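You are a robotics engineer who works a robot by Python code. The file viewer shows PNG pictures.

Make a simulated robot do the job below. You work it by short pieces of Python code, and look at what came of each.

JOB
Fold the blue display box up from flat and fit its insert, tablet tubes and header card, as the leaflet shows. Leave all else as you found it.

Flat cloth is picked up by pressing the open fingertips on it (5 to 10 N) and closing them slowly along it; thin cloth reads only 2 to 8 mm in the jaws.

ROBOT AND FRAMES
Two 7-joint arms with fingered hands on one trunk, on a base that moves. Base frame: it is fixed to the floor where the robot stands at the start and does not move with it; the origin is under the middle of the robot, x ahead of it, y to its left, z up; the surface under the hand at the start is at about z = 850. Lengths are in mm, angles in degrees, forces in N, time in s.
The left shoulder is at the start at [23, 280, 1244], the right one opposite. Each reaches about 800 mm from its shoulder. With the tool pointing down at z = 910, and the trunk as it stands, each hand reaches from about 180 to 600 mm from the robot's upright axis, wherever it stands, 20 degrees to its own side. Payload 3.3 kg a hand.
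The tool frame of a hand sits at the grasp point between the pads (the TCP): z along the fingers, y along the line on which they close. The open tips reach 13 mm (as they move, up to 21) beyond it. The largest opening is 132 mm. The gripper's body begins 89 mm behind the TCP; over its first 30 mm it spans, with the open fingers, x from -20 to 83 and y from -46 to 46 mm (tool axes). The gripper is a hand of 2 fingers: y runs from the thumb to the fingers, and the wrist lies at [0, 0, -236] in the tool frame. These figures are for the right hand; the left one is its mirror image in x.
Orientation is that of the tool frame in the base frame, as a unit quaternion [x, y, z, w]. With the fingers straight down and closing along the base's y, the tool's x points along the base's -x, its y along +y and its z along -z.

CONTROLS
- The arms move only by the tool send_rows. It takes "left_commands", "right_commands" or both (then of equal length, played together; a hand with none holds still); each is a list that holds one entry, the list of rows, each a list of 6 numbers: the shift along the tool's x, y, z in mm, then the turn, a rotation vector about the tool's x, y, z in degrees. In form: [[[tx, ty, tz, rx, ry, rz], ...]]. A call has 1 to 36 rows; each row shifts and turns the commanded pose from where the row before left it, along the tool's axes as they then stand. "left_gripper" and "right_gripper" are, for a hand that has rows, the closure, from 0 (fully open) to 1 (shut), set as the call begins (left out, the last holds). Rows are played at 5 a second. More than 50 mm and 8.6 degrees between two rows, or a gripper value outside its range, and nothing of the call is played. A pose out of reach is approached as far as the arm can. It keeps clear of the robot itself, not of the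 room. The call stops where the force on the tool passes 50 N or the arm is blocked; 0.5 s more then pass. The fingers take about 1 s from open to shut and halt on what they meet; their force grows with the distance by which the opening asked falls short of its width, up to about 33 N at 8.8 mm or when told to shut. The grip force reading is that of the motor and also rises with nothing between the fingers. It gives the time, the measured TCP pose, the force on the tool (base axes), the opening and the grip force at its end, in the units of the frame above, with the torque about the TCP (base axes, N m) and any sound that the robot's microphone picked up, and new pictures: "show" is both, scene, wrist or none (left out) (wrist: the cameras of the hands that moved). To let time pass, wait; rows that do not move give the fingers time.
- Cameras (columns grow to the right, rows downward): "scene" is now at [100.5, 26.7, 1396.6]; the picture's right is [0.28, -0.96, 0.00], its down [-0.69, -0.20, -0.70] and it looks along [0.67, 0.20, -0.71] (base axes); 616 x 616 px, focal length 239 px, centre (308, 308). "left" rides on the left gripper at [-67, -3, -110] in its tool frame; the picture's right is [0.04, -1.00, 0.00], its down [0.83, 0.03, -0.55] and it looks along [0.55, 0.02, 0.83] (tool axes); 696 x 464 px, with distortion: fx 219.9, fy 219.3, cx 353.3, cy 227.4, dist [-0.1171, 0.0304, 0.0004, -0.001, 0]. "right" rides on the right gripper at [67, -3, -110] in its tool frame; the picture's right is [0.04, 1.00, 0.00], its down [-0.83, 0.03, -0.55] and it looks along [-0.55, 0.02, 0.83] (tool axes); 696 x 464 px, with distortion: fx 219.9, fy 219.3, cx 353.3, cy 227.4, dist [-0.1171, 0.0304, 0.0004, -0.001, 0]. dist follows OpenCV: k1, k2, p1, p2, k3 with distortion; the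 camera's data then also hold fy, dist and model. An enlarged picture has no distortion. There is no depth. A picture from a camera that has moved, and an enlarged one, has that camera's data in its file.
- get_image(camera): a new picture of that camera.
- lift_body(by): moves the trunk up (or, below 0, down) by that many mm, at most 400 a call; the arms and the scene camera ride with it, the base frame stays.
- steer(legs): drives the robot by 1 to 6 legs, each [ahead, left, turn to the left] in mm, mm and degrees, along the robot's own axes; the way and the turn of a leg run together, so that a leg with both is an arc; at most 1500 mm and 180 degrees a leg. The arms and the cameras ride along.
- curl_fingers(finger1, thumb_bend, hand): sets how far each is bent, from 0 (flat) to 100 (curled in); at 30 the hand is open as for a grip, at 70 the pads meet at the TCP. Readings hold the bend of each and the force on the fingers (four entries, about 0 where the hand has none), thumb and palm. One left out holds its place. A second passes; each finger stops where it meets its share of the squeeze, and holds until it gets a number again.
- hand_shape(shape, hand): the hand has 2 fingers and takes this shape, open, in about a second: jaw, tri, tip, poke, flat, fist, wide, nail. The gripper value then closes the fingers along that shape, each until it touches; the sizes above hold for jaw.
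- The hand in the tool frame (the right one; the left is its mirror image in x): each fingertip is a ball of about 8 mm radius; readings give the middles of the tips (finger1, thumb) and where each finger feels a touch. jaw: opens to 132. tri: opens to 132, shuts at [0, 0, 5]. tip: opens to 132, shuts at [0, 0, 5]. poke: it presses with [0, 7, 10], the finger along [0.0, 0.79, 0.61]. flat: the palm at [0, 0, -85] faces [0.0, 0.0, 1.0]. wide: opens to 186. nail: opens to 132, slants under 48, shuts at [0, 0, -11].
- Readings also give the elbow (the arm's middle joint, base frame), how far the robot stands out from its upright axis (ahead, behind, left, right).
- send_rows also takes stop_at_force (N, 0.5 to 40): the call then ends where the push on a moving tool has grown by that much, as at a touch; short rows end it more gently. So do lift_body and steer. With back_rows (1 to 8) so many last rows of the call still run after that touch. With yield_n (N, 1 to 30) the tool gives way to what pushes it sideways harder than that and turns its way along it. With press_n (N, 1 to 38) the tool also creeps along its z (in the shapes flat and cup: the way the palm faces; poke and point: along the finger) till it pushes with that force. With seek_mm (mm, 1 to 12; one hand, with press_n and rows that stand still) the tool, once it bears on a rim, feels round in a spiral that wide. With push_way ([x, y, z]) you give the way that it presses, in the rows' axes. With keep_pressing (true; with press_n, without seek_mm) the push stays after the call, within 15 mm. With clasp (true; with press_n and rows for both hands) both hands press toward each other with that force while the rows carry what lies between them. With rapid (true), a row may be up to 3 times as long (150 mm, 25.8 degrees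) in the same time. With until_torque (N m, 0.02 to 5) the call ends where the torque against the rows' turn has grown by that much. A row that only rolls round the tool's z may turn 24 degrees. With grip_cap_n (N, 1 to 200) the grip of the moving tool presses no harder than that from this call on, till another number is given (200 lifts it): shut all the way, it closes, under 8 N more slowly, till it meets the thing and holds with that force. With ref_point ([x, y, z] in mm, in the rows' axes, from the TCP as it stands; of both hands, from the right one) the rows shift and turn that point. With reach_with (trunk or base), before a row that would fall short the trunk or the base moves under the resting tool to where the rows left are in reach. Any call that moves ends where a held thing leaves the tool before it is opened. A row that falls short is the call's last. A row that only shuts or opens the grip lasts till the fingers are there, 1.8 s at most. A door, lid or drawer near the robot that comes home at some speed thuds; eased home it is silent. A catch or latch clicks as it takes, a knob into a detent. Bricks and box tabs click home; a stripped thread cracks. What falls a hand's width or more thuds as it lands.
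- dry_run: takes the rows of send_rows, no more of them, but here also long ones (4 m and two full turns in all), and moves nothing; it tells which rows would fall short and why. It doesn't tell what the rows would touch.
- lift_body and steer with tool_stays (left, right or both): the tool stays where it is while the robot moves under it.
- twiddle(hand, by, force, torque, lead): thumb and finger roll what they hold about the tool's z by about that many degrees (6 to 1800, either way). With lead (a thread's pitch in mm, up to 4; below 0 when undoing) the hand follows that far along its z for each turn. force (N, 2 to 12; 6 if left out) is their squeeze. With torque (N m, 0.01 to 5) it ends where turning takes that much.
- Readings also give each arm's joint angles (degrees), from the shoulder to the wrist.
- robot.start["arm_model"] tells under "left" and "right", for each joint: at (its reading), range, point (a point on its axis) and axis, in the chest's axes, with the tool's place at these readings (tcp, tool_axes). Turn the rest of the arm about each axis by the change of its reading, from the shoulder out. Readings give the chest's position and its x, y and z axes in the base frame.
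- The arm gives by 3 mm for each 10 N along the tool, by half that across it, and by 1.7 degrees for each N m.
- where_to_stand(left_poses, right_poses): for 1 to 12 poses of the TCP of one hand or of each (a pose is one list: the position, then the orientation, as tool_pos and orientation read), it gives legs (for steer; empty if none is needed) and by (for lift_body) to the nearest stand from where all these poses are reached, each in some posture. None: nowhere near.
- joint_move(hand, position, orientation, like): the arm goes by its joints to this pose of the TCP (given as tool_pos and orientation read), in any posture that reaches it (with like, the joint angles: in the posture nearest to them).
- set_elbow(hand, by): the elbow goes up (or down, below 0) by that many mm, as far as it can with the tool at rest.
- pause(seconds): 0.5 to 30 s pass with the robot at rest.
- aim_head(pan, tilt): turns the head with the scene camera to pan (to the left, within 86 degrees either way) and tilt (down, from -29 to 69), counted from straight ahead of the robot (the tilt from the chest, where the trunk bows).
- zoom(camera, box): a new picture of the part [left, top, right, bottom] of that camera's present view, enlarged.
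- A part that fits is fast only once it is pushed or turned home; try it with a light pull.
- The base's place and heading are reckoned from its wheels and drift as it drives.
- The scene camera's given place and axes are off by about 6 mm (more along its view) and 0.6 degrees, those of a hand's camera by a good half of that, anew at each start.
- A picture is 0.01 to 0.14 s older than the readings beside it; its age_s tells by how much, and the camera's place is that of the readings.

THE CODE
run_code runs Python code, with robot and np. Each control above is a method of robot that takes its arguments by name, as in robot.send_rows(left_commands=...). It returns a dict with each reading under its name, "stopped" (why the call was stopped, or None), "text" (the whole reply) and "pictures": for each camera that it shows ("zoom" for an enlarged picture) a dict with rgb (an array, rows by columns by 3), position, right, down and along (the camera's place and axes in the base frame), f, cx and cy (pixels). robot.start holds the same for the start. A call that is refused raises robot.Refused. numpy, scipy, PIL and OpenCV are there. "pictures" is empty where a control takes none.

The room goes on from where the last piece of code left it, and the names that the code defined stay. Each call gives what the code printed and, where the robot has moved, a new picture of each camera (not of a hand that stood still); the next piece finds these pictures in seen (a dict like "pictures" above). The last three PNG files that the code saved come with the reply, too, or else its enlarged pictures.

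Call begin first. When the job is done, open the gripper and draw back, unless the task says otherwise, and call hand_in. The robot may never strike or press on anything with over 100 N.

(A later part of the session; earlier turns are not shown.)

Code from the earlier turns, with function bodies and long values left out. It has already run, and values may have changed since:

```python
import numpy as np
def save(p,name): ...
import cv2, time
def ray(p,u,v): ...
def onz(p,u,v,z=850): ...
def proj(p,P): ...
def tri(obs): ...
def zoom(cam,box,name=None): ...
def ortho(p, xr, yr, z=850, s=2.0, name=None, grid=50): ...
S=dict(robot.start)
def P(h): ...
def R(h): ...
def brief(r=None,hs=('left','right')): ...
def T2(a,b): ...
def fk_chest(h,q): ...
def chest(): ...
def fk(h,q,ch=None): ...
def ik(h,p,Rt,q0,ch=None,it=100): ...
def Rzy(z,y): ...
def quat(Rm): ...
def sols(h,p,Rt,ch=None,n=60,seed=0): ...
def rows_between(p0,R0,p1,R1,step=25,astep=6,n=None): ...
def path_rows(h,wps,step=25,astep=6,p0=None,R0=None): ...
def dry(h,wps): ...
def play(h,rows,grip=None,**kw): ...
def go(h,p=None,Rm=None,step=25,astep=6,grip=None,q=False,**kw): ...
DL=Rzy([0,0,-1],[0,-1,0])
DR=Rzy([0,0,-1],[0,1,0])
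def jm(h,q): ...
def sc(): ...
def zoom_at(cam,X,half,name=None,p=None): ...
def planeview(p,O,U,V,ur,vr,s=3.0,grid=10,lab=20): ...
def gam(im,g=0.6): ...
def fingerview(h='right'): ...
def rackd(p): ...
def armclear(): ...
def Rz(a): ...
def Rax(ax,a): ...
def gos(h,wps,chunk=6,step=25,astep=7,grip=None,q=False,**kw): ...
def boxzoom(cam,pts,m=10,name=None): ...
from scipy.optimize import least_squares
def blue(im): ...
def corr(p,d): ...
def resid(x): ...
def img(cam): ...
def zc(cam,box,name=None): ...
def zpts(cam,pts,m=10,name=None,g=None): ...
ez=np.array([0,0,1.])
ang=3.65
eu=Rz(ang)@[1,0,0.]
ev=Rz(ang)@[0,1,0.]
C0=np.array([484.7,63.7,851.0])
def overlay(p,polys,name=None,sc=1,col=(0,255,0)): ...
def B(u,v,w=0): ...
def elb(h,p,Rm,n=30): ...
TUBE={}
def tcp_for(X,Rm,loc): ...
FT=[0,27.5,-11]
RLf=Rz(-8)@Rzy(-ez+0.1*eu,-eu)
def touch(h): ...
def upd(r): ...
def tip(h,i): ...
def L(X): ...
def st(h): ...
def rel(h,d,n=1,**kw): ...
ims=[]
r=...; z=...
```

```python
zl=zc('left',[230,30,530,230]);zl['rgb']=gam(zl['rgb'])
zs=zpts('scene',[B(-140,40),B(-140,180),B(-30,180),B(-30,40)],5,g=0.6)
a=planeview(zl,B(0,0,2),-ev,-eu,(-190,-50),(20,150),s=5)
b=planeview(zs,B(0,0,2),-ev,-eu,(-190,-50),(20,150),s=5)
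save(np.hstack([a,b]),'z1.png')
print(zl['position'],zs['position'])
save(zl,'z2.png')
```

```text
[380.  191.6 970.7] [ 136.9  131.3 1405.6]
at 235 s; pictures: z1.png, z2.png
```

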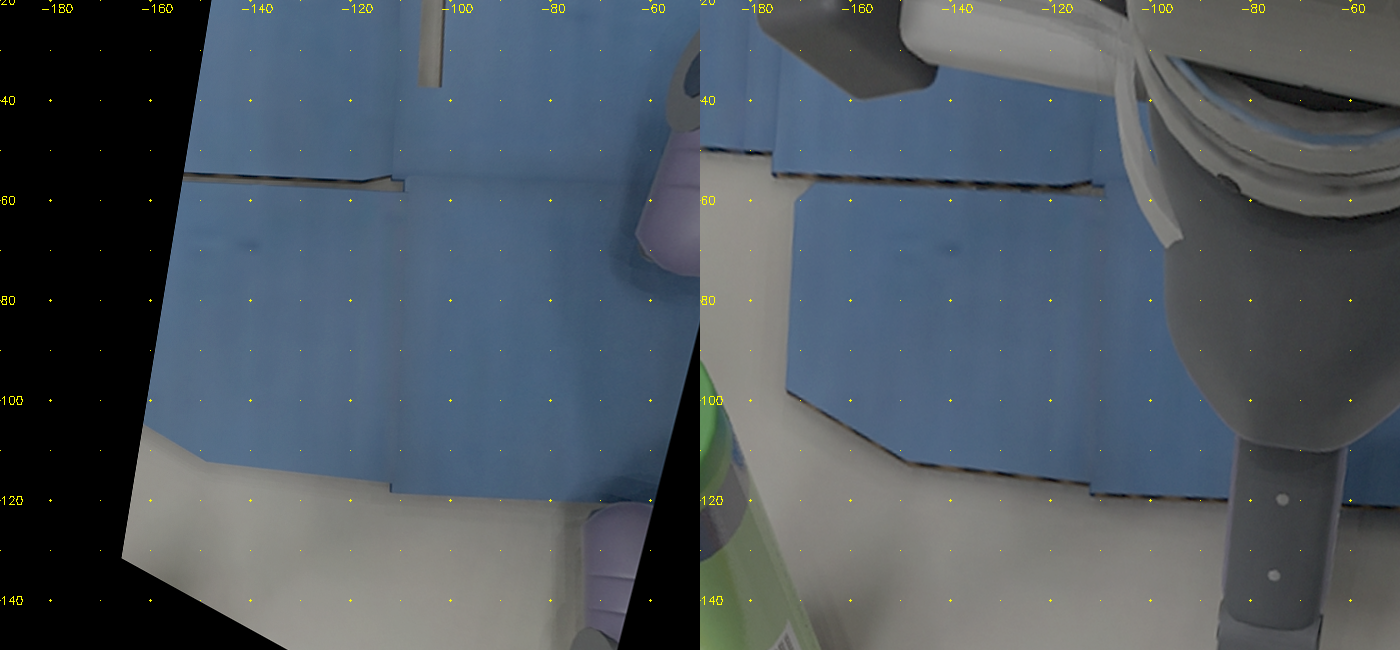

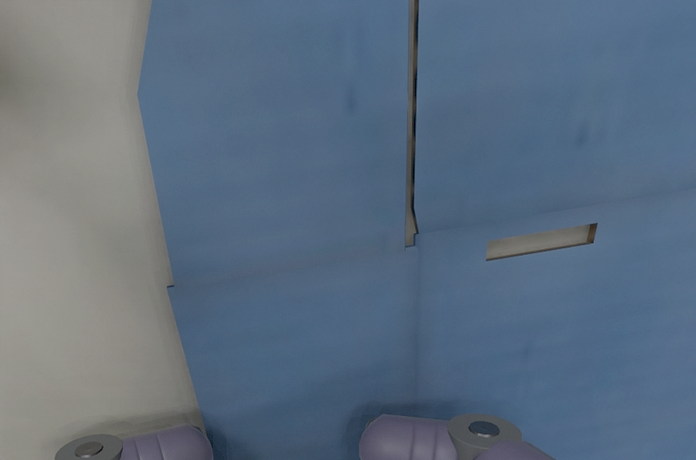

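```python
def setframe(c,a):
    global C0,eu,ev,ang
    ang=a;C0=np.array([c[0],c[1],851.0]);eu=Rz(a)@[1,0,0.];ev=Rz(a)@[0,1,0.]
def Bv(x): return B(*x)
A=dict(wf=0,wb=0,efl=0,efr=0,ebl=0,ebr=0,l1=0,l2=0,l3=0,r1=0,r2=0,r3=0)
def cs(a): return np.cos(np.radians(a)),np.sin(np.radians(a))
def wallp(s,d,v,a,off=0):
    c,sn=cs(a);return np.array([s*(66.5+d*c)-s*sn*off,v,1+d*sn+c*off])
def earp(s,t,d,e,a,b,off=0):
    c,sn=cs(b);return wallp(s,d,t*(106+e*c-sn*off),a,e*sn+c*off)
def endp(t,u,l,c1,c2=0,c3=0,off=0):
    v,w=108.5,1.;a=0
    for Ls,c in((64,c1),(6,c2),(100,c3)):
        a+=c;d=min(l,Ls);v+=d*cs(a)[0];w+=d*cs(a)[1];l-=d
        if l<=0:break
    return np.array([u,t*(v-off*cs(a)[1]),w+off*cs(a)[0]])
def model(A):
    ps=[[(-66.5,-108.5,1),(66.5,-108.5,1),(66.5,108.5,1),(-66.5,108.5,1),(-66.5,-108.5,1)]]
    for s in(-1,1):
        for t in(-1,1): ps.append([(s*a,t*b,2) for a,b in((21.5,100),(49,100),(49,104.5),(21.5,104.5),(21.5,100))])
    for s,k in((-1,'f'),(1,'b')):
        a=A['w'+k];ps.append([wallp(s,d,v,a) for d,v in((0,-106),(63.5,-106),(63.5,106),(0,106))])
        for t,m in((1,'l'),(-1,'r')):
            ps.append([earp(s,t,d,e,a,A['e'+k+m]) for d,e in((3.5,0),(3.5,58),(8,62),(45.5,62),(58.5,37),(61.3,0))])
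    for t,m in((1,'l'),(-1,'r')):
        c=[A[m+'1'],A[m+'2'],A[m+'3']]
        ps.append([endp(t,u,l,*c) for u,l in((-68.3,0),(-68.3,64),(68.3,64),(68.3,0))])
        ps.append([endp(t,u,l,*c) for u,l in((-64,64),(-64,70),(-61,131.5),(61,131.5),(64,70),(-64,70),(64,70),(64,64))])
    return [[Bv(x) for x in p] for p in ps]
def allpts(A): return np.vstack([np.array(p) for p in model(A)])
def look(cam='scene',pts=None,name='z1.png',sc=1.5,m=8,ov=True):
    z=zpts(cam,allpts(A) if pts is None else pts,m,g=0.6)
    overlay(z,model(A) if ov else [],name,sc);return z
def fitframe(pairs):
    # pairs: (model u,v),(seen u,v) in the present frame
    a=np.array([p[0] for p in pairs],float);b=np.array([p[1] for p in pairs],float)
    am,bm_=a.mean(0),b.mean(0);H=(a-am).T@(b-bm_);th=np.arctan2(H[0,1]-H[1,0],H[0,0]+H[1,1])
    Rm=Rz(np.degrees(th))[:2,:2];t=bm_-Rm@am
    print('res',np.round(b-(a@Rm.T+t),1).tolist());setframe(B(*t),ang+np.degrees(th));print(C0,ang)
setframe(B(6.4,-0.6),0.65)
go('left',P('left')+[-8,0,25],q=True)
go('right',P('right')+[0,0,20],q=True)
go('right',B(5,-40,26),Rzy(-ez,-ev),grip=0.4,q=True);upd(robot.pause(seconds=1))
r=play('right',[[0,0,2,0,0,0]]*10,stop_at_force=2)
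r=play('right',[[0]*6]*6,press_n=16,keep_pressing=True);brief(r,['right'])
z=look()
```

```text
> left_mean force: [-0.13, -0.07, -0.01]
  > right_mean force: [-1.02, -0.18, 15.02]
  > right_still pressing with: 16
  > right_touch: [[-0.7, 49.7, 14.4], [-1.1, -52.8, 13.0]]
  > right joints allow a turn about the tool's z of: [300.0, -80.0]
right t 241.7 p [498.5  24.3 865.7] z [0.0, -0.01, -1.0] y [0.01, -1.0, 0.01] F [-2.3, 0.1, 17.3] w 80.4 gf 0.0 ff [10.8, 0.0, 0.1, 0.0, 6.1, 0.1]
at 242 s; pictures: scene, right, left, z1.png
```

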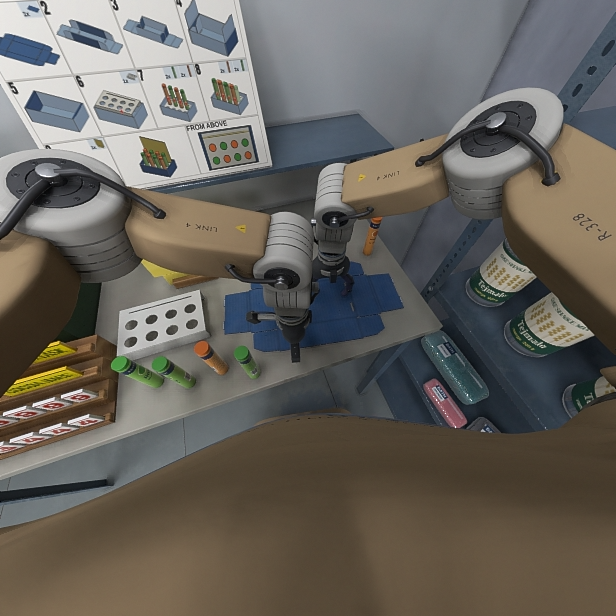

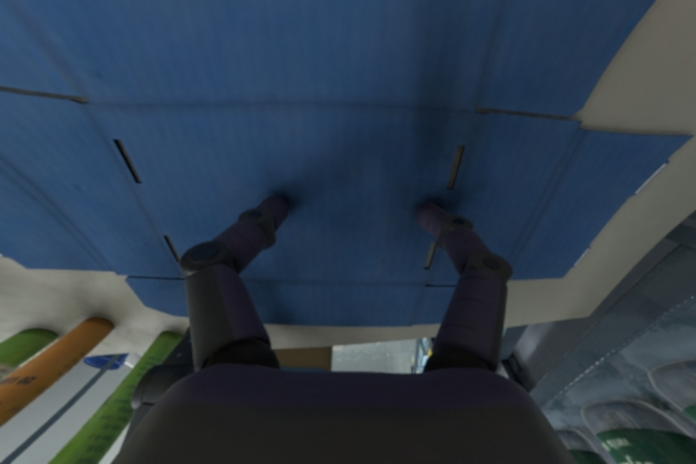

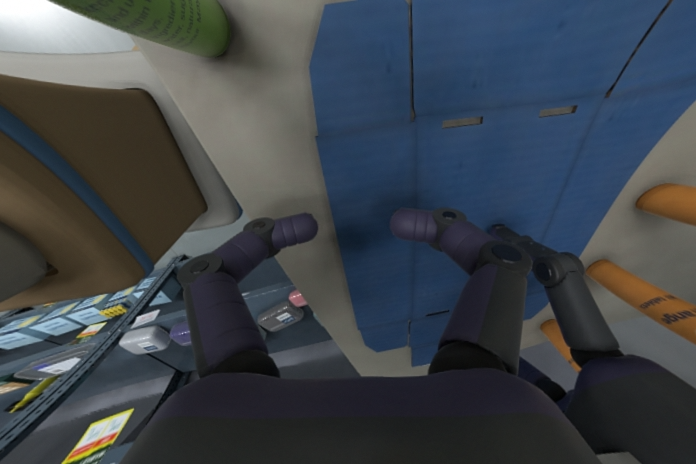

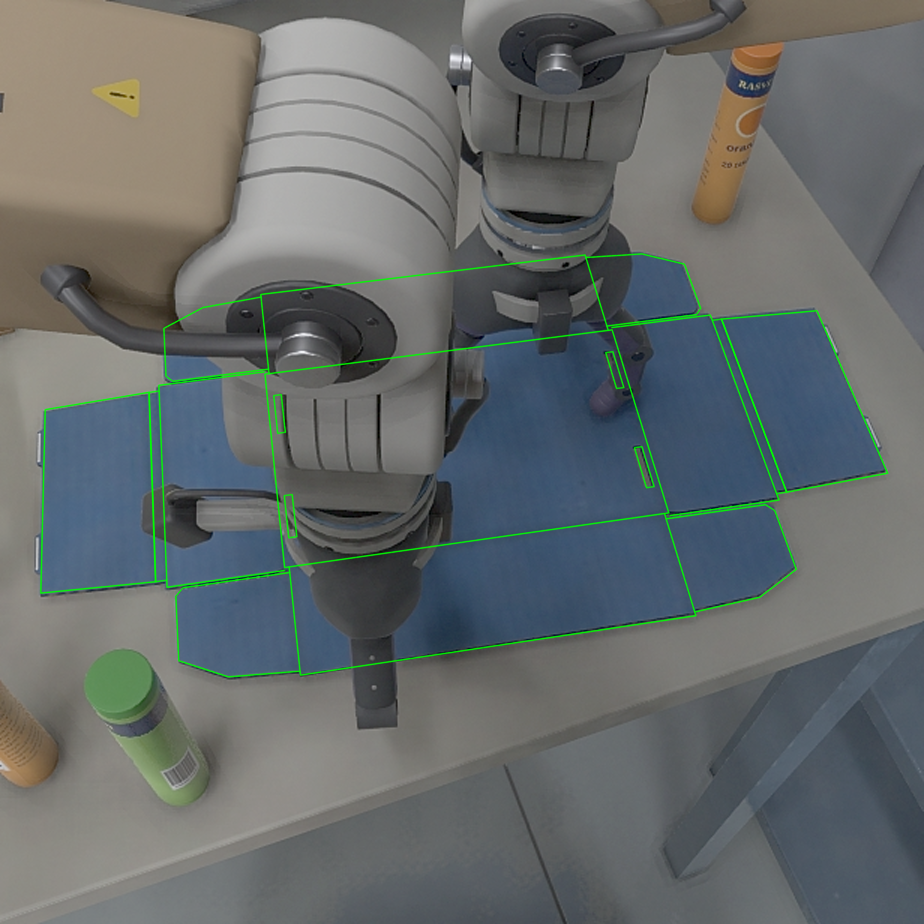

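```python
RLf=Rzy(-ez+0.09*eu,-eu)
go('left',tcp_for(B(-142,66,18),RLf,FT),RLf,q=True)
r=go('left',tcp_for(B(-142,66,2),RLf,FT),RLf,step=1.5,stop_at_force=1.5,q=True);st('left')
for k in range(7):
    r=rel('left',eu*2,2,press_n=4);st('left')
    if r['stopped'] or abs(np.dot(S['left_force'],eu))>5: print(r['stopped']);break
z=zc('left',[240,170,420,290]);ims=[cv2.resize(gam(z['rgb']),(522,348))]
for k in range(2):
    r=rel('left',ez*5,5,press_n=5,push_way=(R('left').T@eu).tolist());st('left')
    z=zc('left',[240,170,420,290]);ims.append(cv2.resize(gam(z['rgb']),(522,348)))
    if not touch('left'):break
save(np.hstack(ims),'z1.png')
```

```text
STOPPED: stopped in row 11 (left hand): the force on the tool changed by as much as was asked; the commanded pose now lies on the row's line, as far along as the tool got
  > left_touch: [[-0.1, 25.3, -2.7], -]
  > right_still pressing with: 16
  > right_touch: [[-1.0, 49.6, 14.2], [-0.4, -53.5, 12.8]]
  > left joints allow a turn about the tool's z of: [20.0, -170.0]
left t 244.9 p [375.3 128.  849. ] z [0.09, 0.0, -1.0] y [-1.0, -0.01, -0.09] F [1.0, 0.1, 2.4] w 39.0 gf 0.0 ff [1.7, 0.1, 0.0, 0.1, 0.1, 0.0]
   elbow [347.3, 312.8, 1229.1] q [87.3, -16.5, -112.4, 80.9, -69.1, -5.0, 8.8]
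left tips [-143.7   65.7    7.4] [-88.1  65.8  11.6] F [1.  0.1 2.4] ff 1.7 0.1 touch [[-0.1, 25.3, -2.7], None]
left tips [-141.7   65.8    7. ] [-86.2  65.8  12.3] F [-1.8 -0.2  4.8] ff 4.3 0.0 touch [[-1.6, 25.4, -1.9], None]
left tips [-140.8   64.6    6.5] [-85.3  64.6  11.9] F [-1.5  0.4  3. ] ff 3.7 0.0 touch [[-0.6, 25.1, -1.9], None]
left tips [-138.3   64.7    5.2] [-82.8  64.8  10.7] F [-0.6  0.5  3. ] ff 2.3 0.0 touch [[-0.5, 25.8, -2.6], None]
left tips [-137.1   65.2    6.1] [-81.5  65.1  11.7] F [-1.8  0.3  3.1] ff 3.6 0.1 touch [[-0.5, 24.8, -3.8], None]
left tips [-135.    65.3    6.9] [-79.5  65.1  12.4] F [-2.4  0.7  4.1] ff 4.8 0.0 touch [[0.5, 25.2, -3.5], None]
left tips [-135.1   64.7    7.2] [-77.9  65.   12.8] F [-3.5 -0.6  3.8] ff 6.1 0.0 touch [[0.4, 25.2, -3.9], None]
left tips [-134.6   64.9    8.2] [-76.9  65.3  14. ] F [-5.3  0.7  5. ] ff 7.8 0.0 touch [[0.0, 25.5, -2.8], None]
None
left tips [-132.5   66.4    8. ] [-76.9  66.4  14.6] F [-5.3  1.4 -0.9] ff 5.0 0.0 touch [[0.1, 23.6, -2.6], None]
left tips [-124.    65.3   19.7] [-73.   65.3  22.2] F [-0.4  1.1 -0.6] ff 0.0 0.0 touch None
at 254 s; pictures: scene, left, z1.png
```

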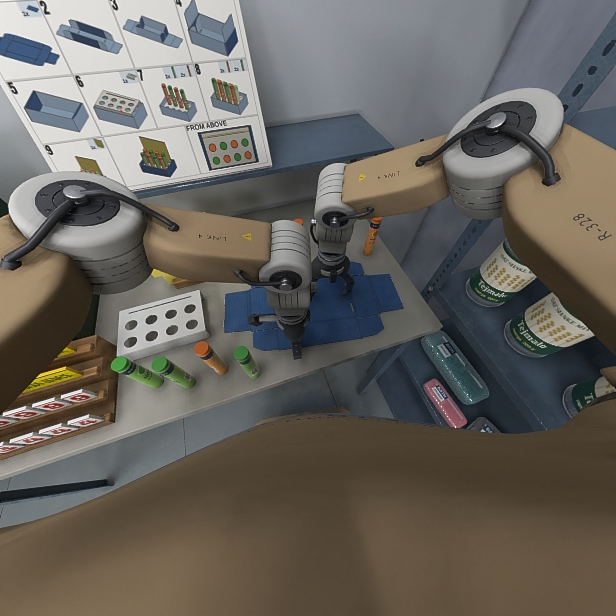

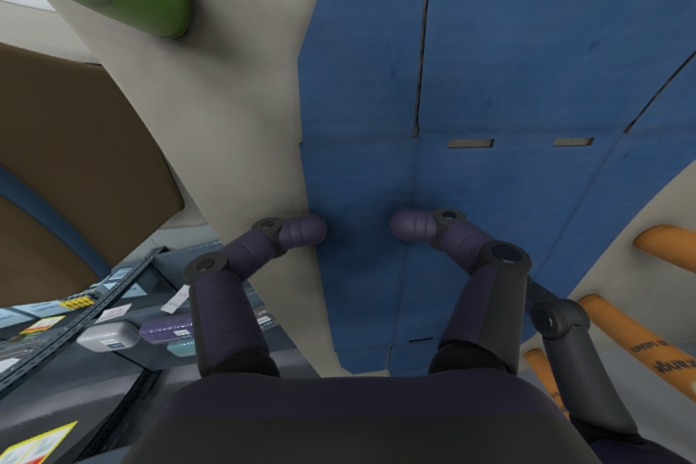

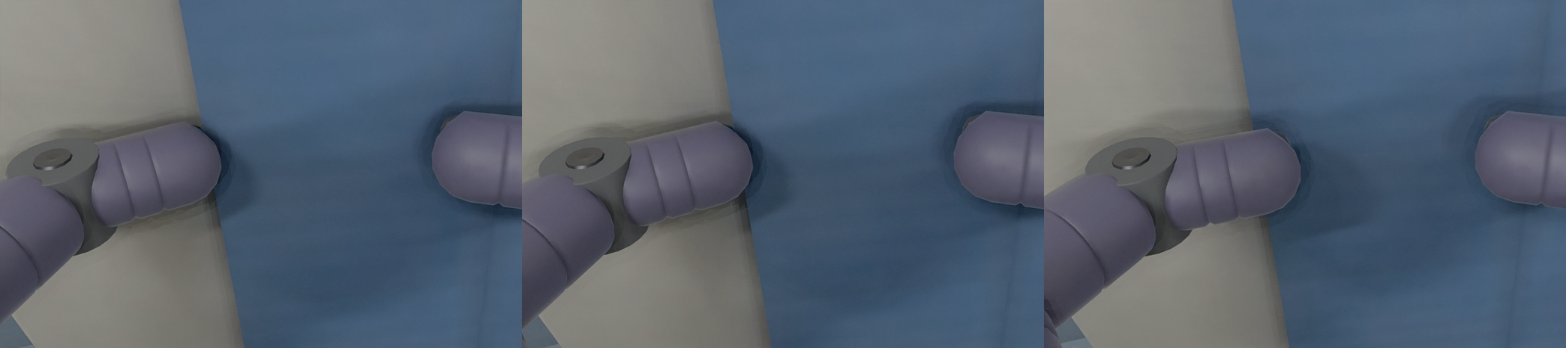

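```python
gos('left',[(P('left')+[15,0,60],None),([390,200,1050],None)],q=True)
upd(robot.hand_shape(shape='jaw',hand='left'))
def slide(h,c,a,press=8,step=4):
    # move the blank's frame to centre c, angle a with the pressing hand
    Rr=Rz(a-ang);p1=np.array([c[0],c[1],C0[2]])+Rr@(P(h)-C0)
    rows=rows_between(P(h),R(h),p1,Rr@R(h),step,1.5)
    r=play(h,rows+[[0]*6]*2,press_n=press,keep_pressing=True);brief(r,[h]);print('rack',armclear())
    setframe(c,a)
r=play('right',[[0]*6]*4,press_n=9,keep_pressing=True)
slide('right',(462,47),4,press=9)
z=look()
```

```text
> left_mean force: [0.06, 0.13, -0.21]
  > right_mean force: [2.41, 2.1, 7.85]
  > right_still pressing with: 9
  > right_touch: [[-0.1, 49.9, 14.6], [-2.5, -54.2, 13.1]]
  > right joints allow a turn about the tool's z of: [290.0, -80.0]
right t 260.2 p [473.7   9.4 865.9] z [0.01, -0.01, -1.0] y [0.07, -1.0, 0.01] F [2.4, 2.4, 7.9] w 79.2 gf 0.1 ff [5.4, 0.1, 0.1, 0.0, 2.5, 0.0]
rack 143.625
at 260 s; pictures: scene, right, left, z1.png
```

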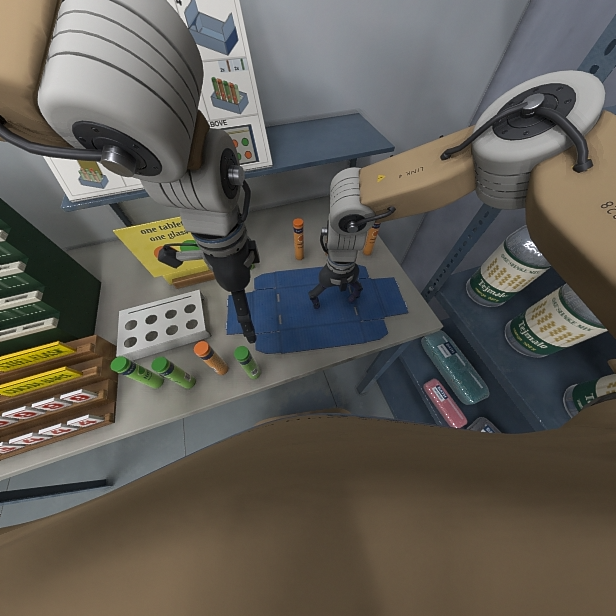

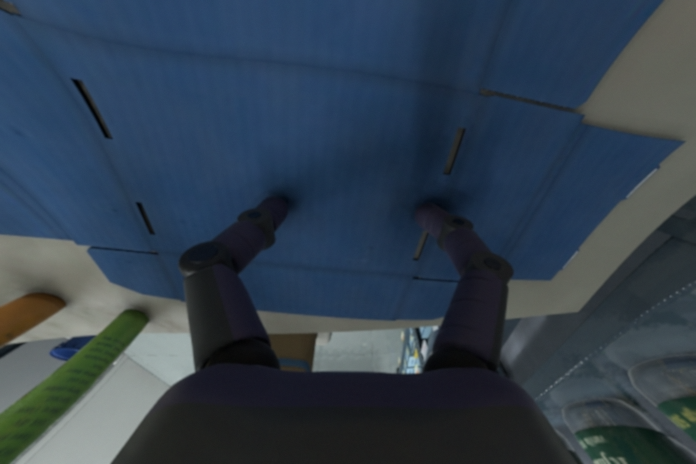

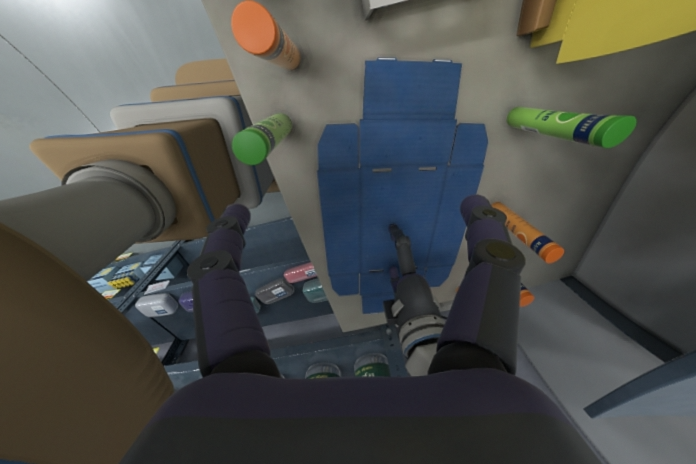

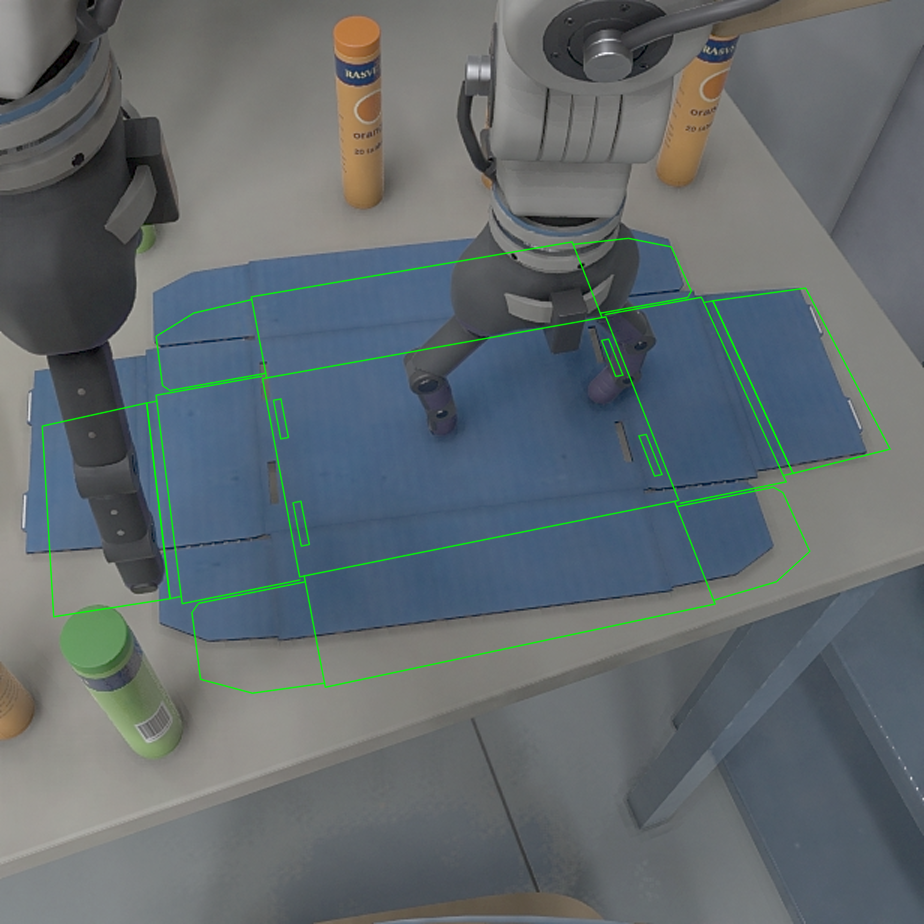

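```python
def bluemask(im):
    f=im.astype(np.float32);return ((f[...,2]-f[...,0])/(f.sum(2)/3+10)>0.22)&(f[...,1]>f[...,0]*1.08)
def greymask(im):
    f=im.astype(np.float32);return (np.abs(f[...,2]-f[...,0])/(f.sum(2)/3+10)<0.12)
def autofit(p,segs,rng=(14,7,3,2),w=1.7):
    # segs: boundary pieces (u0,v0,u1,v1) lying flat, blue to the left of the direction
    f=p['rgb'].astype(np.float32);bl=cv2.GaussianBlur((f[...,2]-f[...,0])/(f.sum(2)/3+10),(0,0),0.7);H,W=bl.shape
    for rg in rng:
        A_,b_=[],[]
        for u0,v0,u1,v1 in segs:
            d=np.array([u1-u0,v1-v0],float);Ln=np.linalg.norm(d);d/=Ln;n=np.array([d[1],-d[0]])
            for s in np.arange(4,Ln-3,4):
                q=np.array([u0,v0])+d*s;ts=np.arange(-rg-3,rg+3.01,0.25)
                X=np.array([B(*(q+n*t),w) for t in ts]);uv=proj(p,X).astype(np.float32)
                if uv.min()<1 or uv[:,0].max()>W-2 or uv[:,1].max()>H-2:continue
                pr=cv2.remap(bl,uv[None,:,0],uv[None,:,1],cv2.INTER_LINEAR)[0]
                g=pr[:-8]-pr[8:];k=np.argmax(g)
                if g[k]<0.2 or k<3 or k>len(g)-4 or pr[k]<0.25 or pr[min(k+12,len(pr)-1)]>0.08:continue
                seg=pr[k:k+9];mid=(seg[0]+seg[-1])/2;j=np.argmax(seg<mid);t=ts[k+j-1]+0.25*(seg[j-1]-mid)/(seg[j-1]-seg[j]+1e-9)
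                A_.append([n[0],n[1],(-q[1]*n[0]+q[0]*n[1])*np.pi/180]);b_.append(t)
        A_=np.array(A_);b_=np.array(b_)
        x=least_squares(lambda x:A_@x-b_,np.zeros(3),loss='cauchy',f_scale=max(0.5,rg/5)).x
        setframe(B(x[0],x[1]),ang+x[2])
    print('fit',C0,round(ang,2),'n',len(b_),'med res %.2f'%np.median(np.abs(A_@x-b_)))
def mirror(segs,su,sv):
    return [((su*a,sv*b,su*c,sv*d) if su*sv>0 else (su*c,sv*d,su*a,sv*b)) for a,b,c,d in segs]
SW=[(130,0,130,106),(127.8,106,125,143),(125,143,112,168),(112,168,75,168)]
SE=[(64,178,61,240),(61,240,48,240),(21,240,0,240)]
def both(segs,sus=(1,-1),svs=(1,-1)): return sum([mirror(segs,a,b) for a in sus for b in svs],[])
setframe((482,60),-0.5)
autofit(z,both(SW+SE));overlay(z,model(A),'z1.png',1.2)
```

```text
fit [481.5  56.9 851. ] -0.79 n 226 med res 0.19
at 260 s; pictures: z1.png
```

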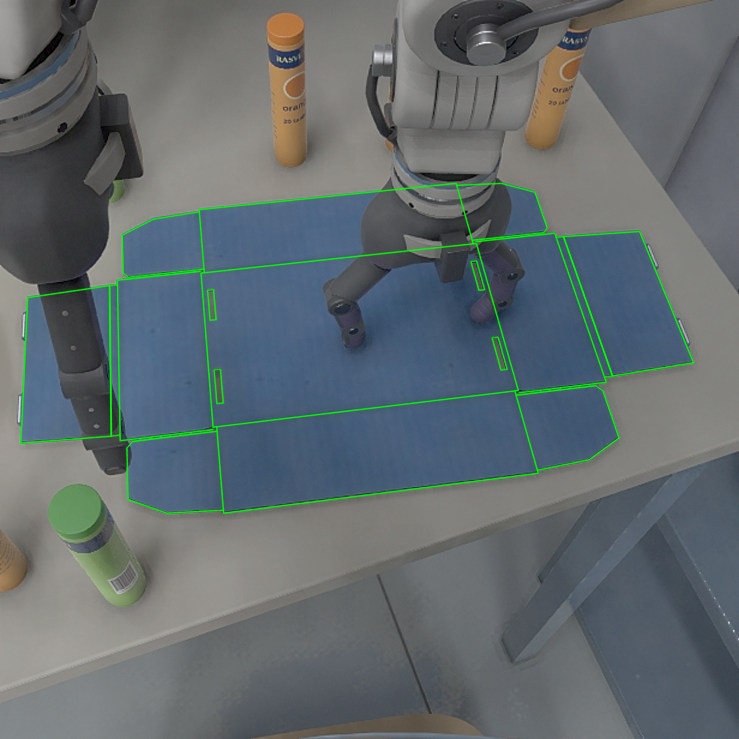

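```python
go('left',[400,270,1060],q=True)
def hold(h,u,v,Rm,g,press=8,hi=26):
    go(h,B(u,v,hi),Rm,grip=g,q=True);upd(robot.pause(seconds=0.8))
    r=play(h,[[0,0,2,0,0,0]]*14,stop_at_force=2)
    r=play(h,[[0]*6]*5,press_n=press,keep_pressing=True);st(h);print('rack',armclear())
go('right',P('right')+[0,0,14],q=True)
hold('right',0,-15,Rzy(-ez,-ev),0.0,press=7)
slide('right',(462,42),4,press=7)
def refit(segs=None,cam='scene',name='z1.png',sc=1.2,rng=(14,7,3,2)):
    z=zpts(cam,allpts(A),12,g=0.6);autofit(z,segs or both(SW+SE),rng);overlay(z,model(A),name,sc);return z
z=refit()
```

```text
right tips [  0.2 -90.1   6.9] [ 0.1 59.6  8.1] F [0.7 0.8 5.4] ff 2.7 3.0 touch [[-1.0, 74.7, 10.8], [0.4, -75.2, 10.4]]
rack 171.99749999999997
  > left_mean force: [0.11, 0.4, -0.07]
  > right_mean force: [1.72, 1.31, 6.84]
  > right_still pressing with: 7
  > right_touch: [[-0.1, 74.4, 12.1], [0.2, -74.1, 11.5]]
  > right joints allow a turn about the tool's z of: [290.0, -80.0]
right t 270.2 p [464.1  26.9 864.8] z [0.0, -0.0, -1.0] y [0.07, -1.0, 0.0] F [1.2, 1.6, 6.3] w 131.6 gf 0.0 ff [2.6, 0.0, 0.0, 0.0, 4.5, 0.1]
rack 148.3195
fit [472.4  49.7 851. ] 0.32 n 243 med res 0.19
at 270 s; pictures: scene, right, left, z1.png
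```

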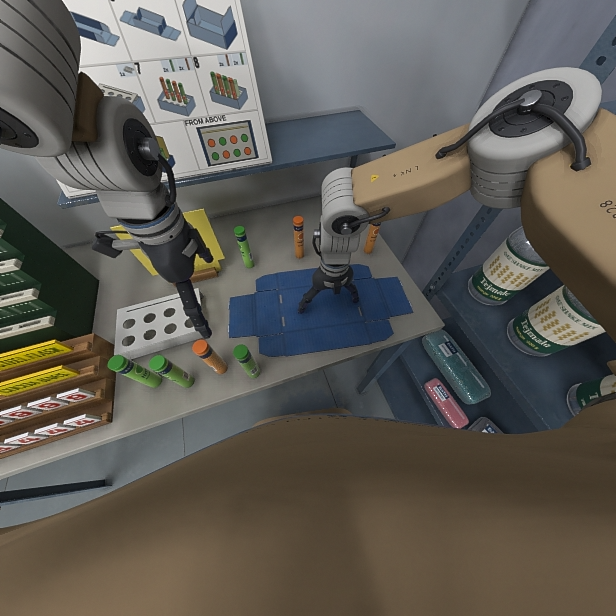

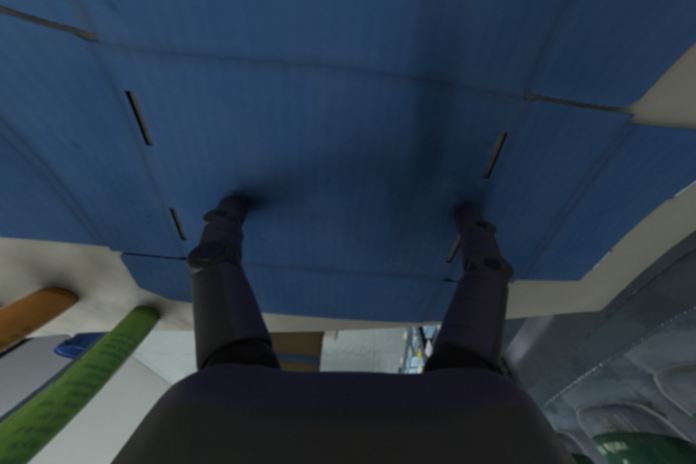

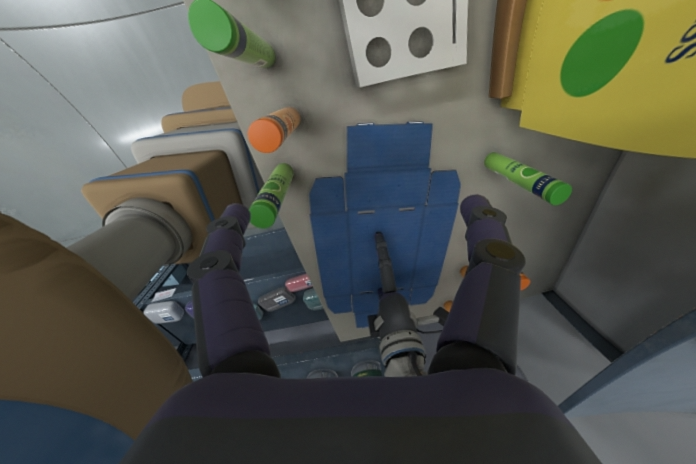

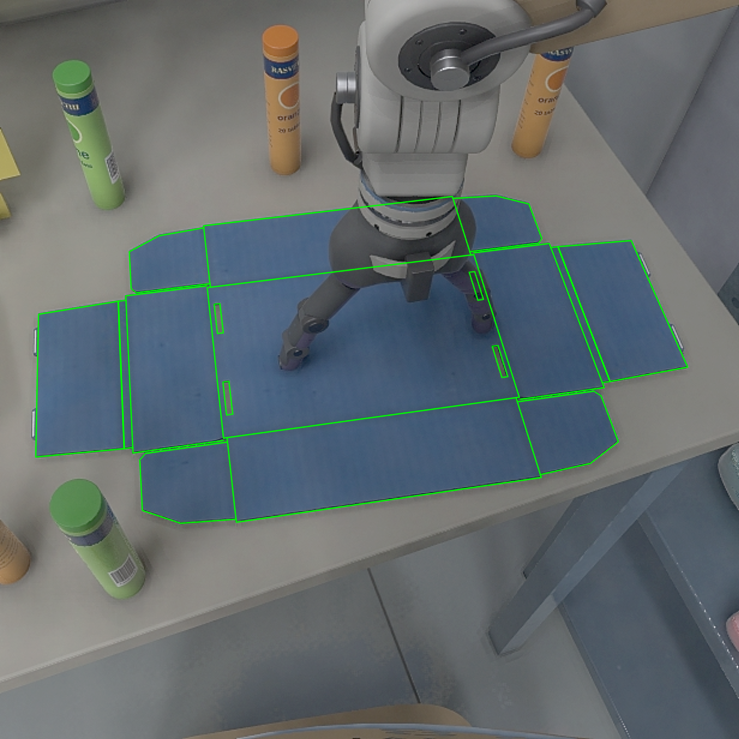

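```python
def Rap(h,az,pitch):
    # tool pointing down, leaning 'pitch' toward azimuth az; camera on the side away from az
    return Rz(az)@Rax([0,1,0],-pitch)@(DL if h=='left' else DR)
Rg=Rap('left',-85,25)
G=np.r_[TUBE['g1'][:2],960]-5*Rg[:,2]
Rp=Rap('left',-20,25);Pp=np.array([590,268,960])-5*Rp[:,2]
dry('left',[(G+[0,0,70],Rg),(G,Rg),(G+[0,0,30],Rg),([420,250,1000],Rap('left',-60,25)),(Pp+[0,0,20],Rp),(Pp,Rp)])
gos('left',[(G+[0,0,70],Rg)],grip=0.62)
def cyl(c,r,zs):
    return [[[c[0]+r*np.cos(a),c[1]+r*np.sin(a),z_] for a in np.linspace(0,2*np.pi,17)] for z_ in zs]
def tubeview(cam,c,name=None,zs=(850,982),sc=1,extra=()):
    pl=cyl(c,14,zs);z=zpts(cam,np.vstack(pl),14,g=0.7);return overlay(z,pl+list(extra),name,sc),z
a,_=tubeview('left',TUBE['g1']);b,_=tubeview('scene',TUBE['g1'])
save(np.hstack([a,cv2.resize(b,(464,464))]),'z1.png')
```

```text
every row is in reach
left fingertips at the last pose, as now bent (base frame): [[564.0, 198.0, 960.0], [616.0, 338.0, 960.0]]
  > right_still pressing with: 7
  > right_touch: [[-0.4, 73.9, 12.1], [-0.1, -73.9, 10.5]]
  > left joints allow a turn about the tool's z of: [200.0, -140.0]
left t 271.5 p [ 313.7  230.4 1034.5] z [0.04, -0.42, -0.91] y [-1.0, -0.09, -0.0] F [-0.4, 0.3, 0.9] w 69.0 gf 0.2 ff [0.0, 0.0, 0.0, 0.1, 0.0, 0.0]
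   elbow [317.0, 552.0, 1346.7] rack 153 q [114.2, 32.8, -97.9, 141.8, -55.3, 4.3, 28.4]
Traceback (most recent call last):
  File "code43", line 15, in <module>
    save(np.hstack([a,cv2.resize(b,(464,464))]),'z1.png')
         ~~~~~~~~~^^^^^^^^^^^^^^^^^^^^^^^^^^^^^
ValueError: all the input array dimensions except for the concatenation axis must match exactly, but along dimension 0, the array at index 0 has size 460 and the array at index 1 has size 464
at 272 s; pictures: scene, left, 310_zoom.png, 312_zoom.png
```

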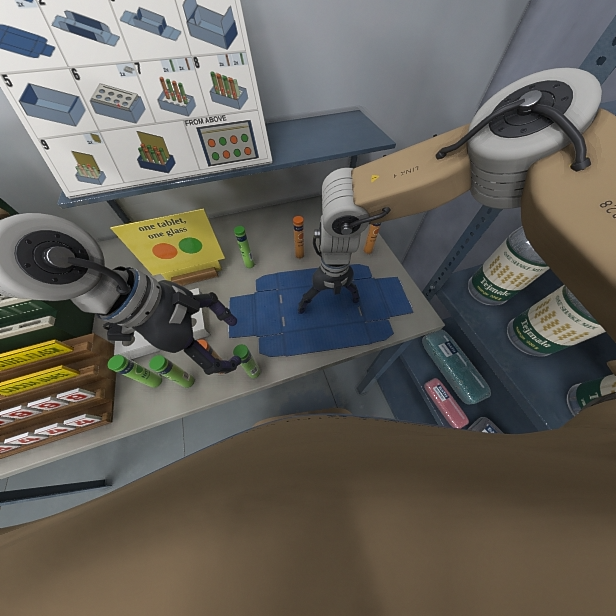

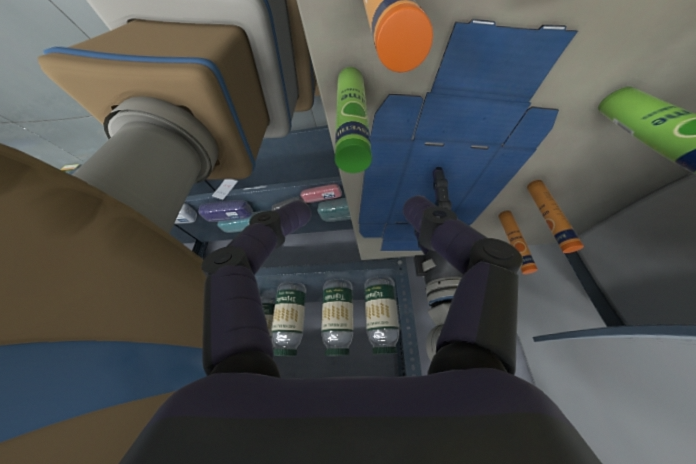

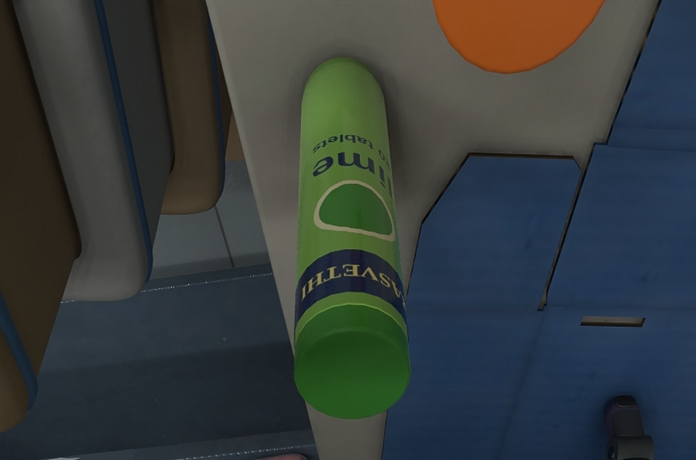

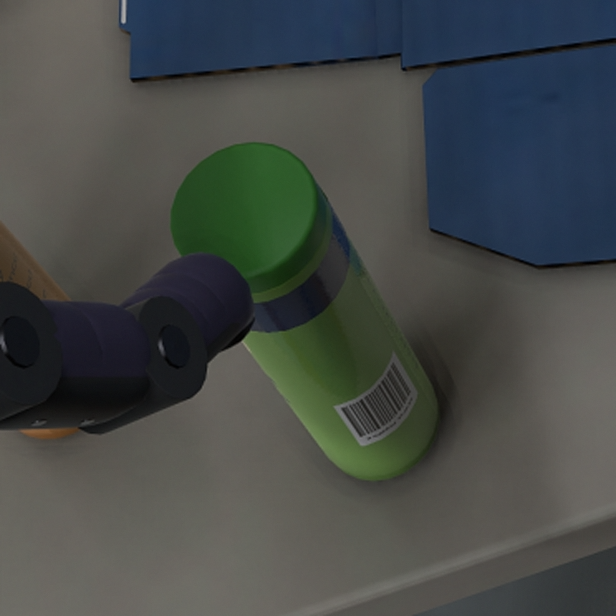

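```python
def hcat(ims,name=None,H=460):
    im=np.hstack([cv2.resize(i,(int(i.shape[1]*H/i.shape[0]),H),interpolation=cv2.INTER_AREA) for i in ims])
    if name: save(im,name)
    return im
r=play('left',[[0]*6]*3,0.62);st('left');print(S['left_grip_width'])
a,za=tubeview('left',TUBE['g1']);b,zb=tubeview('scene',TUBE['g1'])
hcat([a,b],'z1.png')
print(tri([(za,352,373),(zb,247,210)]))
```

```text
left tips [-189.1  177.5  178.1] [-124.3  182.4  178.7] F [0.8 0.3 0.7] ff 0.0 0.0 touch None
49.8
(array([315.3, 229.9, 982.6]), [0.3, 0.3])
at 273 s; pictures: scene, left, z1.png
```

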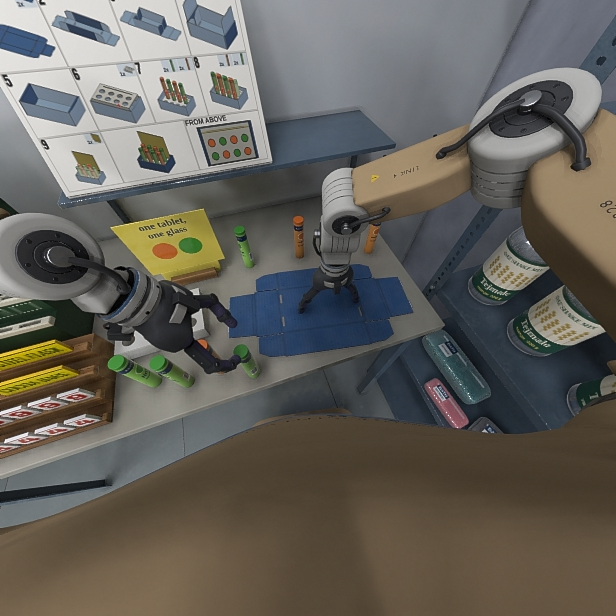

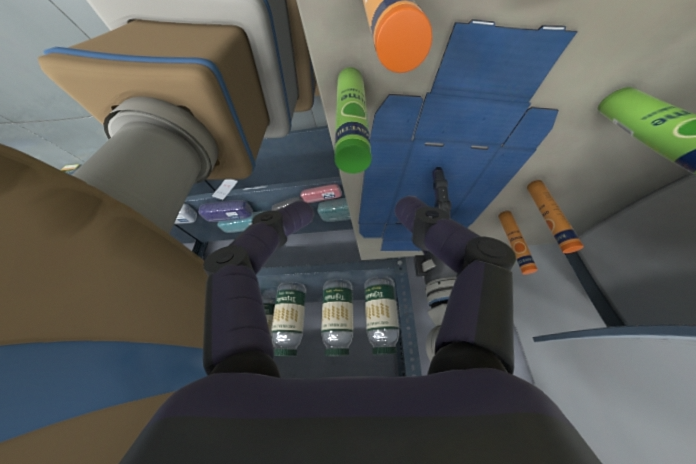

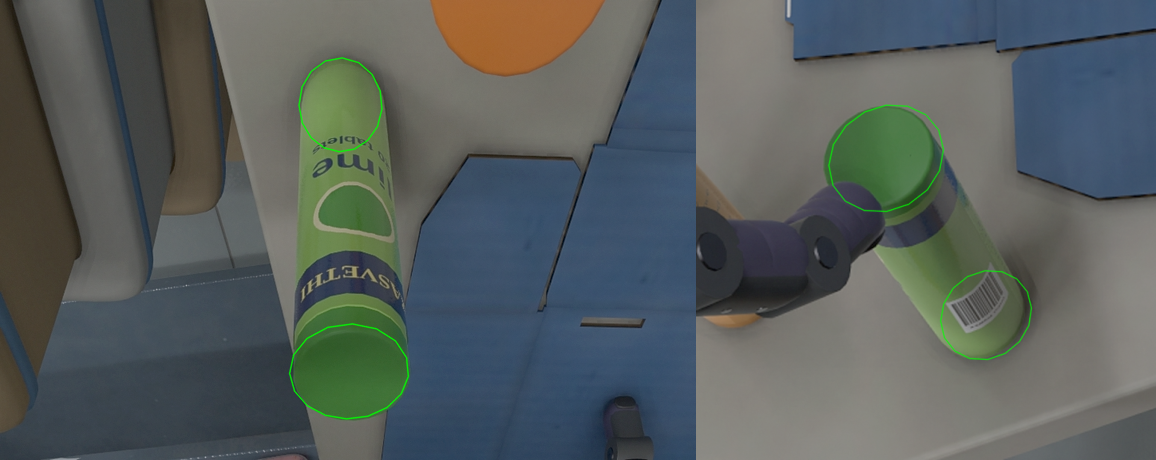

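```python
TUBE['g1']=np.array([315.3,229.9,982.6])
G=np.r_[TUBE['g1'][:2],961]-5*Rg[:,2]
go('left',G+[0,0,30],Rg,step=12,q=True)
go('left',G,Rg,step=8,q=True);print(P('left')-G)
Z=[[0]*6]
r=play('left',Z*2,0.73);print(S['left_grip_width'])
r=play('left',Z*5,1.0,grip_cap_n=12);st('left');print(S['left_grip_width'],S['left_finger_force'],S['left_fingertips'])
r=go('left',P('left')+[0,0,25],step=6);st('left')
a,za=tubeview('left',TUBE['g1'],zs=(875,1007));b,zb=tubeview('scene',TUBE['g1'],zs=(875,1007))
hcat([a,b],'z1.png')
```

```text
[-1.5 -0.2  1.3]
34.7
left tips [-175.5  179.6  112.7] [-137.2  183.1  112.5] F [0.3 0.3 0.1] ff 10.1 10.2 touch [[-0.3, 13.2, 5.2], [0.6, -13.8, 5.0]]
24.9 12.2 [[0.5, 17.8, 3.7], [0.0, -20.6, 3.3]]
  > left_touch: [[-0.2, 13.2, 5.1], [0.7, -13.2, 4.4]]
  > right_still pressing with: 7
  > right_touch: [[0.5, 73.8, 10.6], [0.1, -74.1, 10.9]]
  > left joints allow a turn about the tool's z of: [190.0, -150.0]
left t 280.0 p [313.4 231.5 990.4] z [0.03, -0.42, -0.91] y [-1.0, -0.08, 0.01] F [-0.4, 0.1, -0.9] w 24.9 gf 11.9 ff [10.1, 0.0, 0.0, 0.1, 10.1, 0.0]
   elbow [328.9, 554.5, 1312.6] q [106.6, 32.7, -102.4, 140.4, -54.0, -3.7, 22.0]
left tips [-175.6  179.3  136.4] [-137.3  182.8  136.2] F [-0.4  0.1 -0.9] ff 10.1 10.1 touch [[-0.2, 13.2, 5.1], [0.7, -13.2, 4.4]]
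at 280 s; pictures: scene, left, z1.png
```

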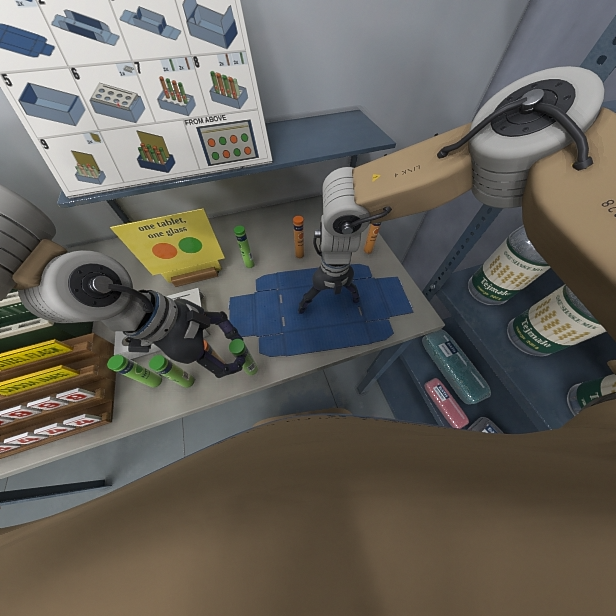

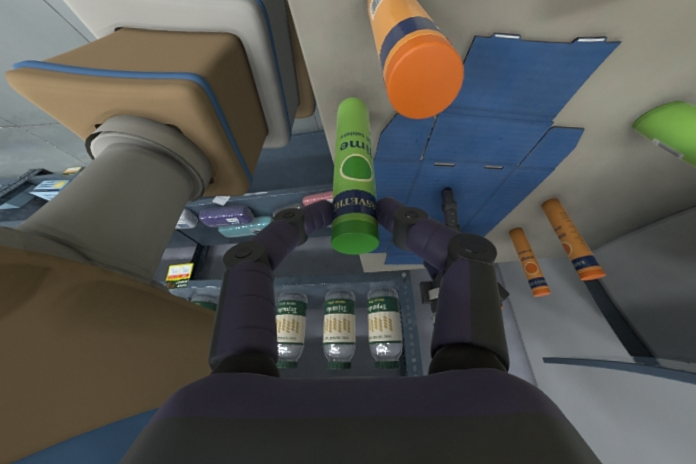

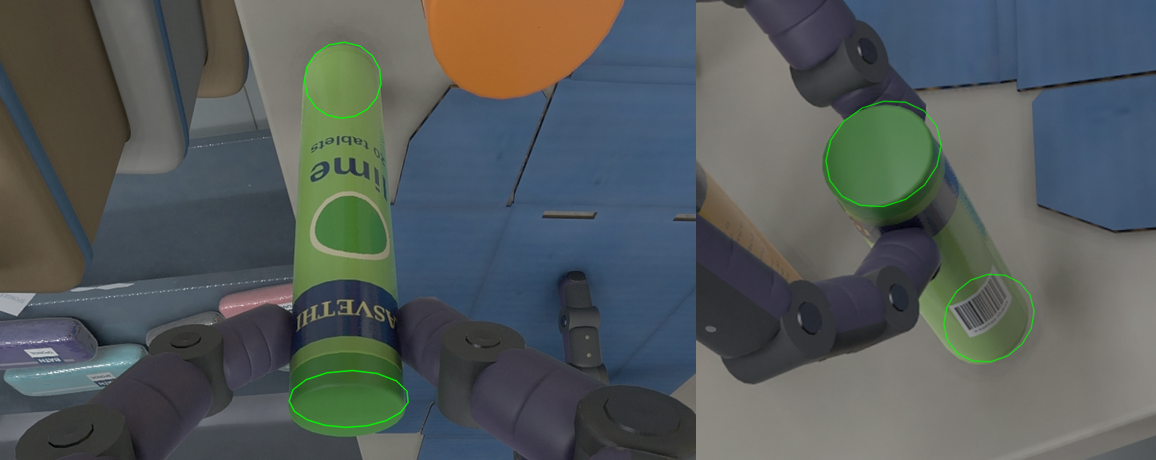

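```python
Pp=np.array([590,268,961])-5*Rp[:,2]
gos('left',[([420,235,992],Rg),([500,262,992],Rap('left',-45,25)),(Pp+[0,0,12],Rp)],step=15,astep=5)
r=go('left',Pp+[0,0,-4],Rp,step=1.5,stop_at_force=1.5,q=True);st('left')
c=(tip('left',0)+tip('left',1))/2
a,za=tubeview('left',c);b,zb=tubeview('scene',c);hcat([a,b],'z1.png')
```

```text
> left_touch: [[-0.1, 13.1, 5.1], [-0.6, -14.2, 4.2]]
  > right_still pressing with: 7
  > right_touch: [[-0.4, 73.1, 10.5], [0.1, -74.3, 10.9]]
  > left joints allow a turn about the tool's z of: [240.0, -140.0]
left t 285.2 p [588.  269.1 979.5] z [0.4, -0.15, -0.9] y [-0.34, -0.94, 0.0] F [0.0, -0.1, -1.3] w 24.3 gf 11.6 ff [9.7, 0.1, 0.0, 0.0, 9.7, 0.0]
   elbow [360.8, 483.0, 1293.9] rack 152 q [100.7, 17.5, -104.7, 84.5, -62.1, -8.3, 47.3]
STOPPED: stopped in row 11 (left hand): the force on the tool changed by as much as was asked; the commanded pose now lies on the row's line, as far along as the tool got
  > left_touch: [[0.5, 13.0, 5.2], [0.5, -14.1, 3.8]]
  > right_still pressing with: 7
  > right_touch: [[-0.5, 73.6, 12.5], [-0.3, -74.0, 11.2]]
  > left joints allow a turn about the tool's z of: [240.0, -140.0]
left t 287.8 p [588.9 268.2 965.8] z [0.4, -0.15, -0.9] y [-0.34, -0.94, 0.0] F [-0.2, 0.4, -1.0] w 24.3 gf 12.0 ff [9.6, 0.1, 0.1, 0.0, 9.8, 0.1]
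   elbow [360.7, 479.6, 1282.9] q [99.0, 17.3, -105.2, 83.9, -60.9, -9.5, 46.7]
left tips [113.7 200.6 110.1] [125.6 234.5 111.6] F [-0.2  0.4 -1. ] ff 9.6 9.8 touch [[0.5, 13.0, 5.2], [0.5, -14.1, 3.8]]
at 288 s; pictures: scene, left, z1.png
```

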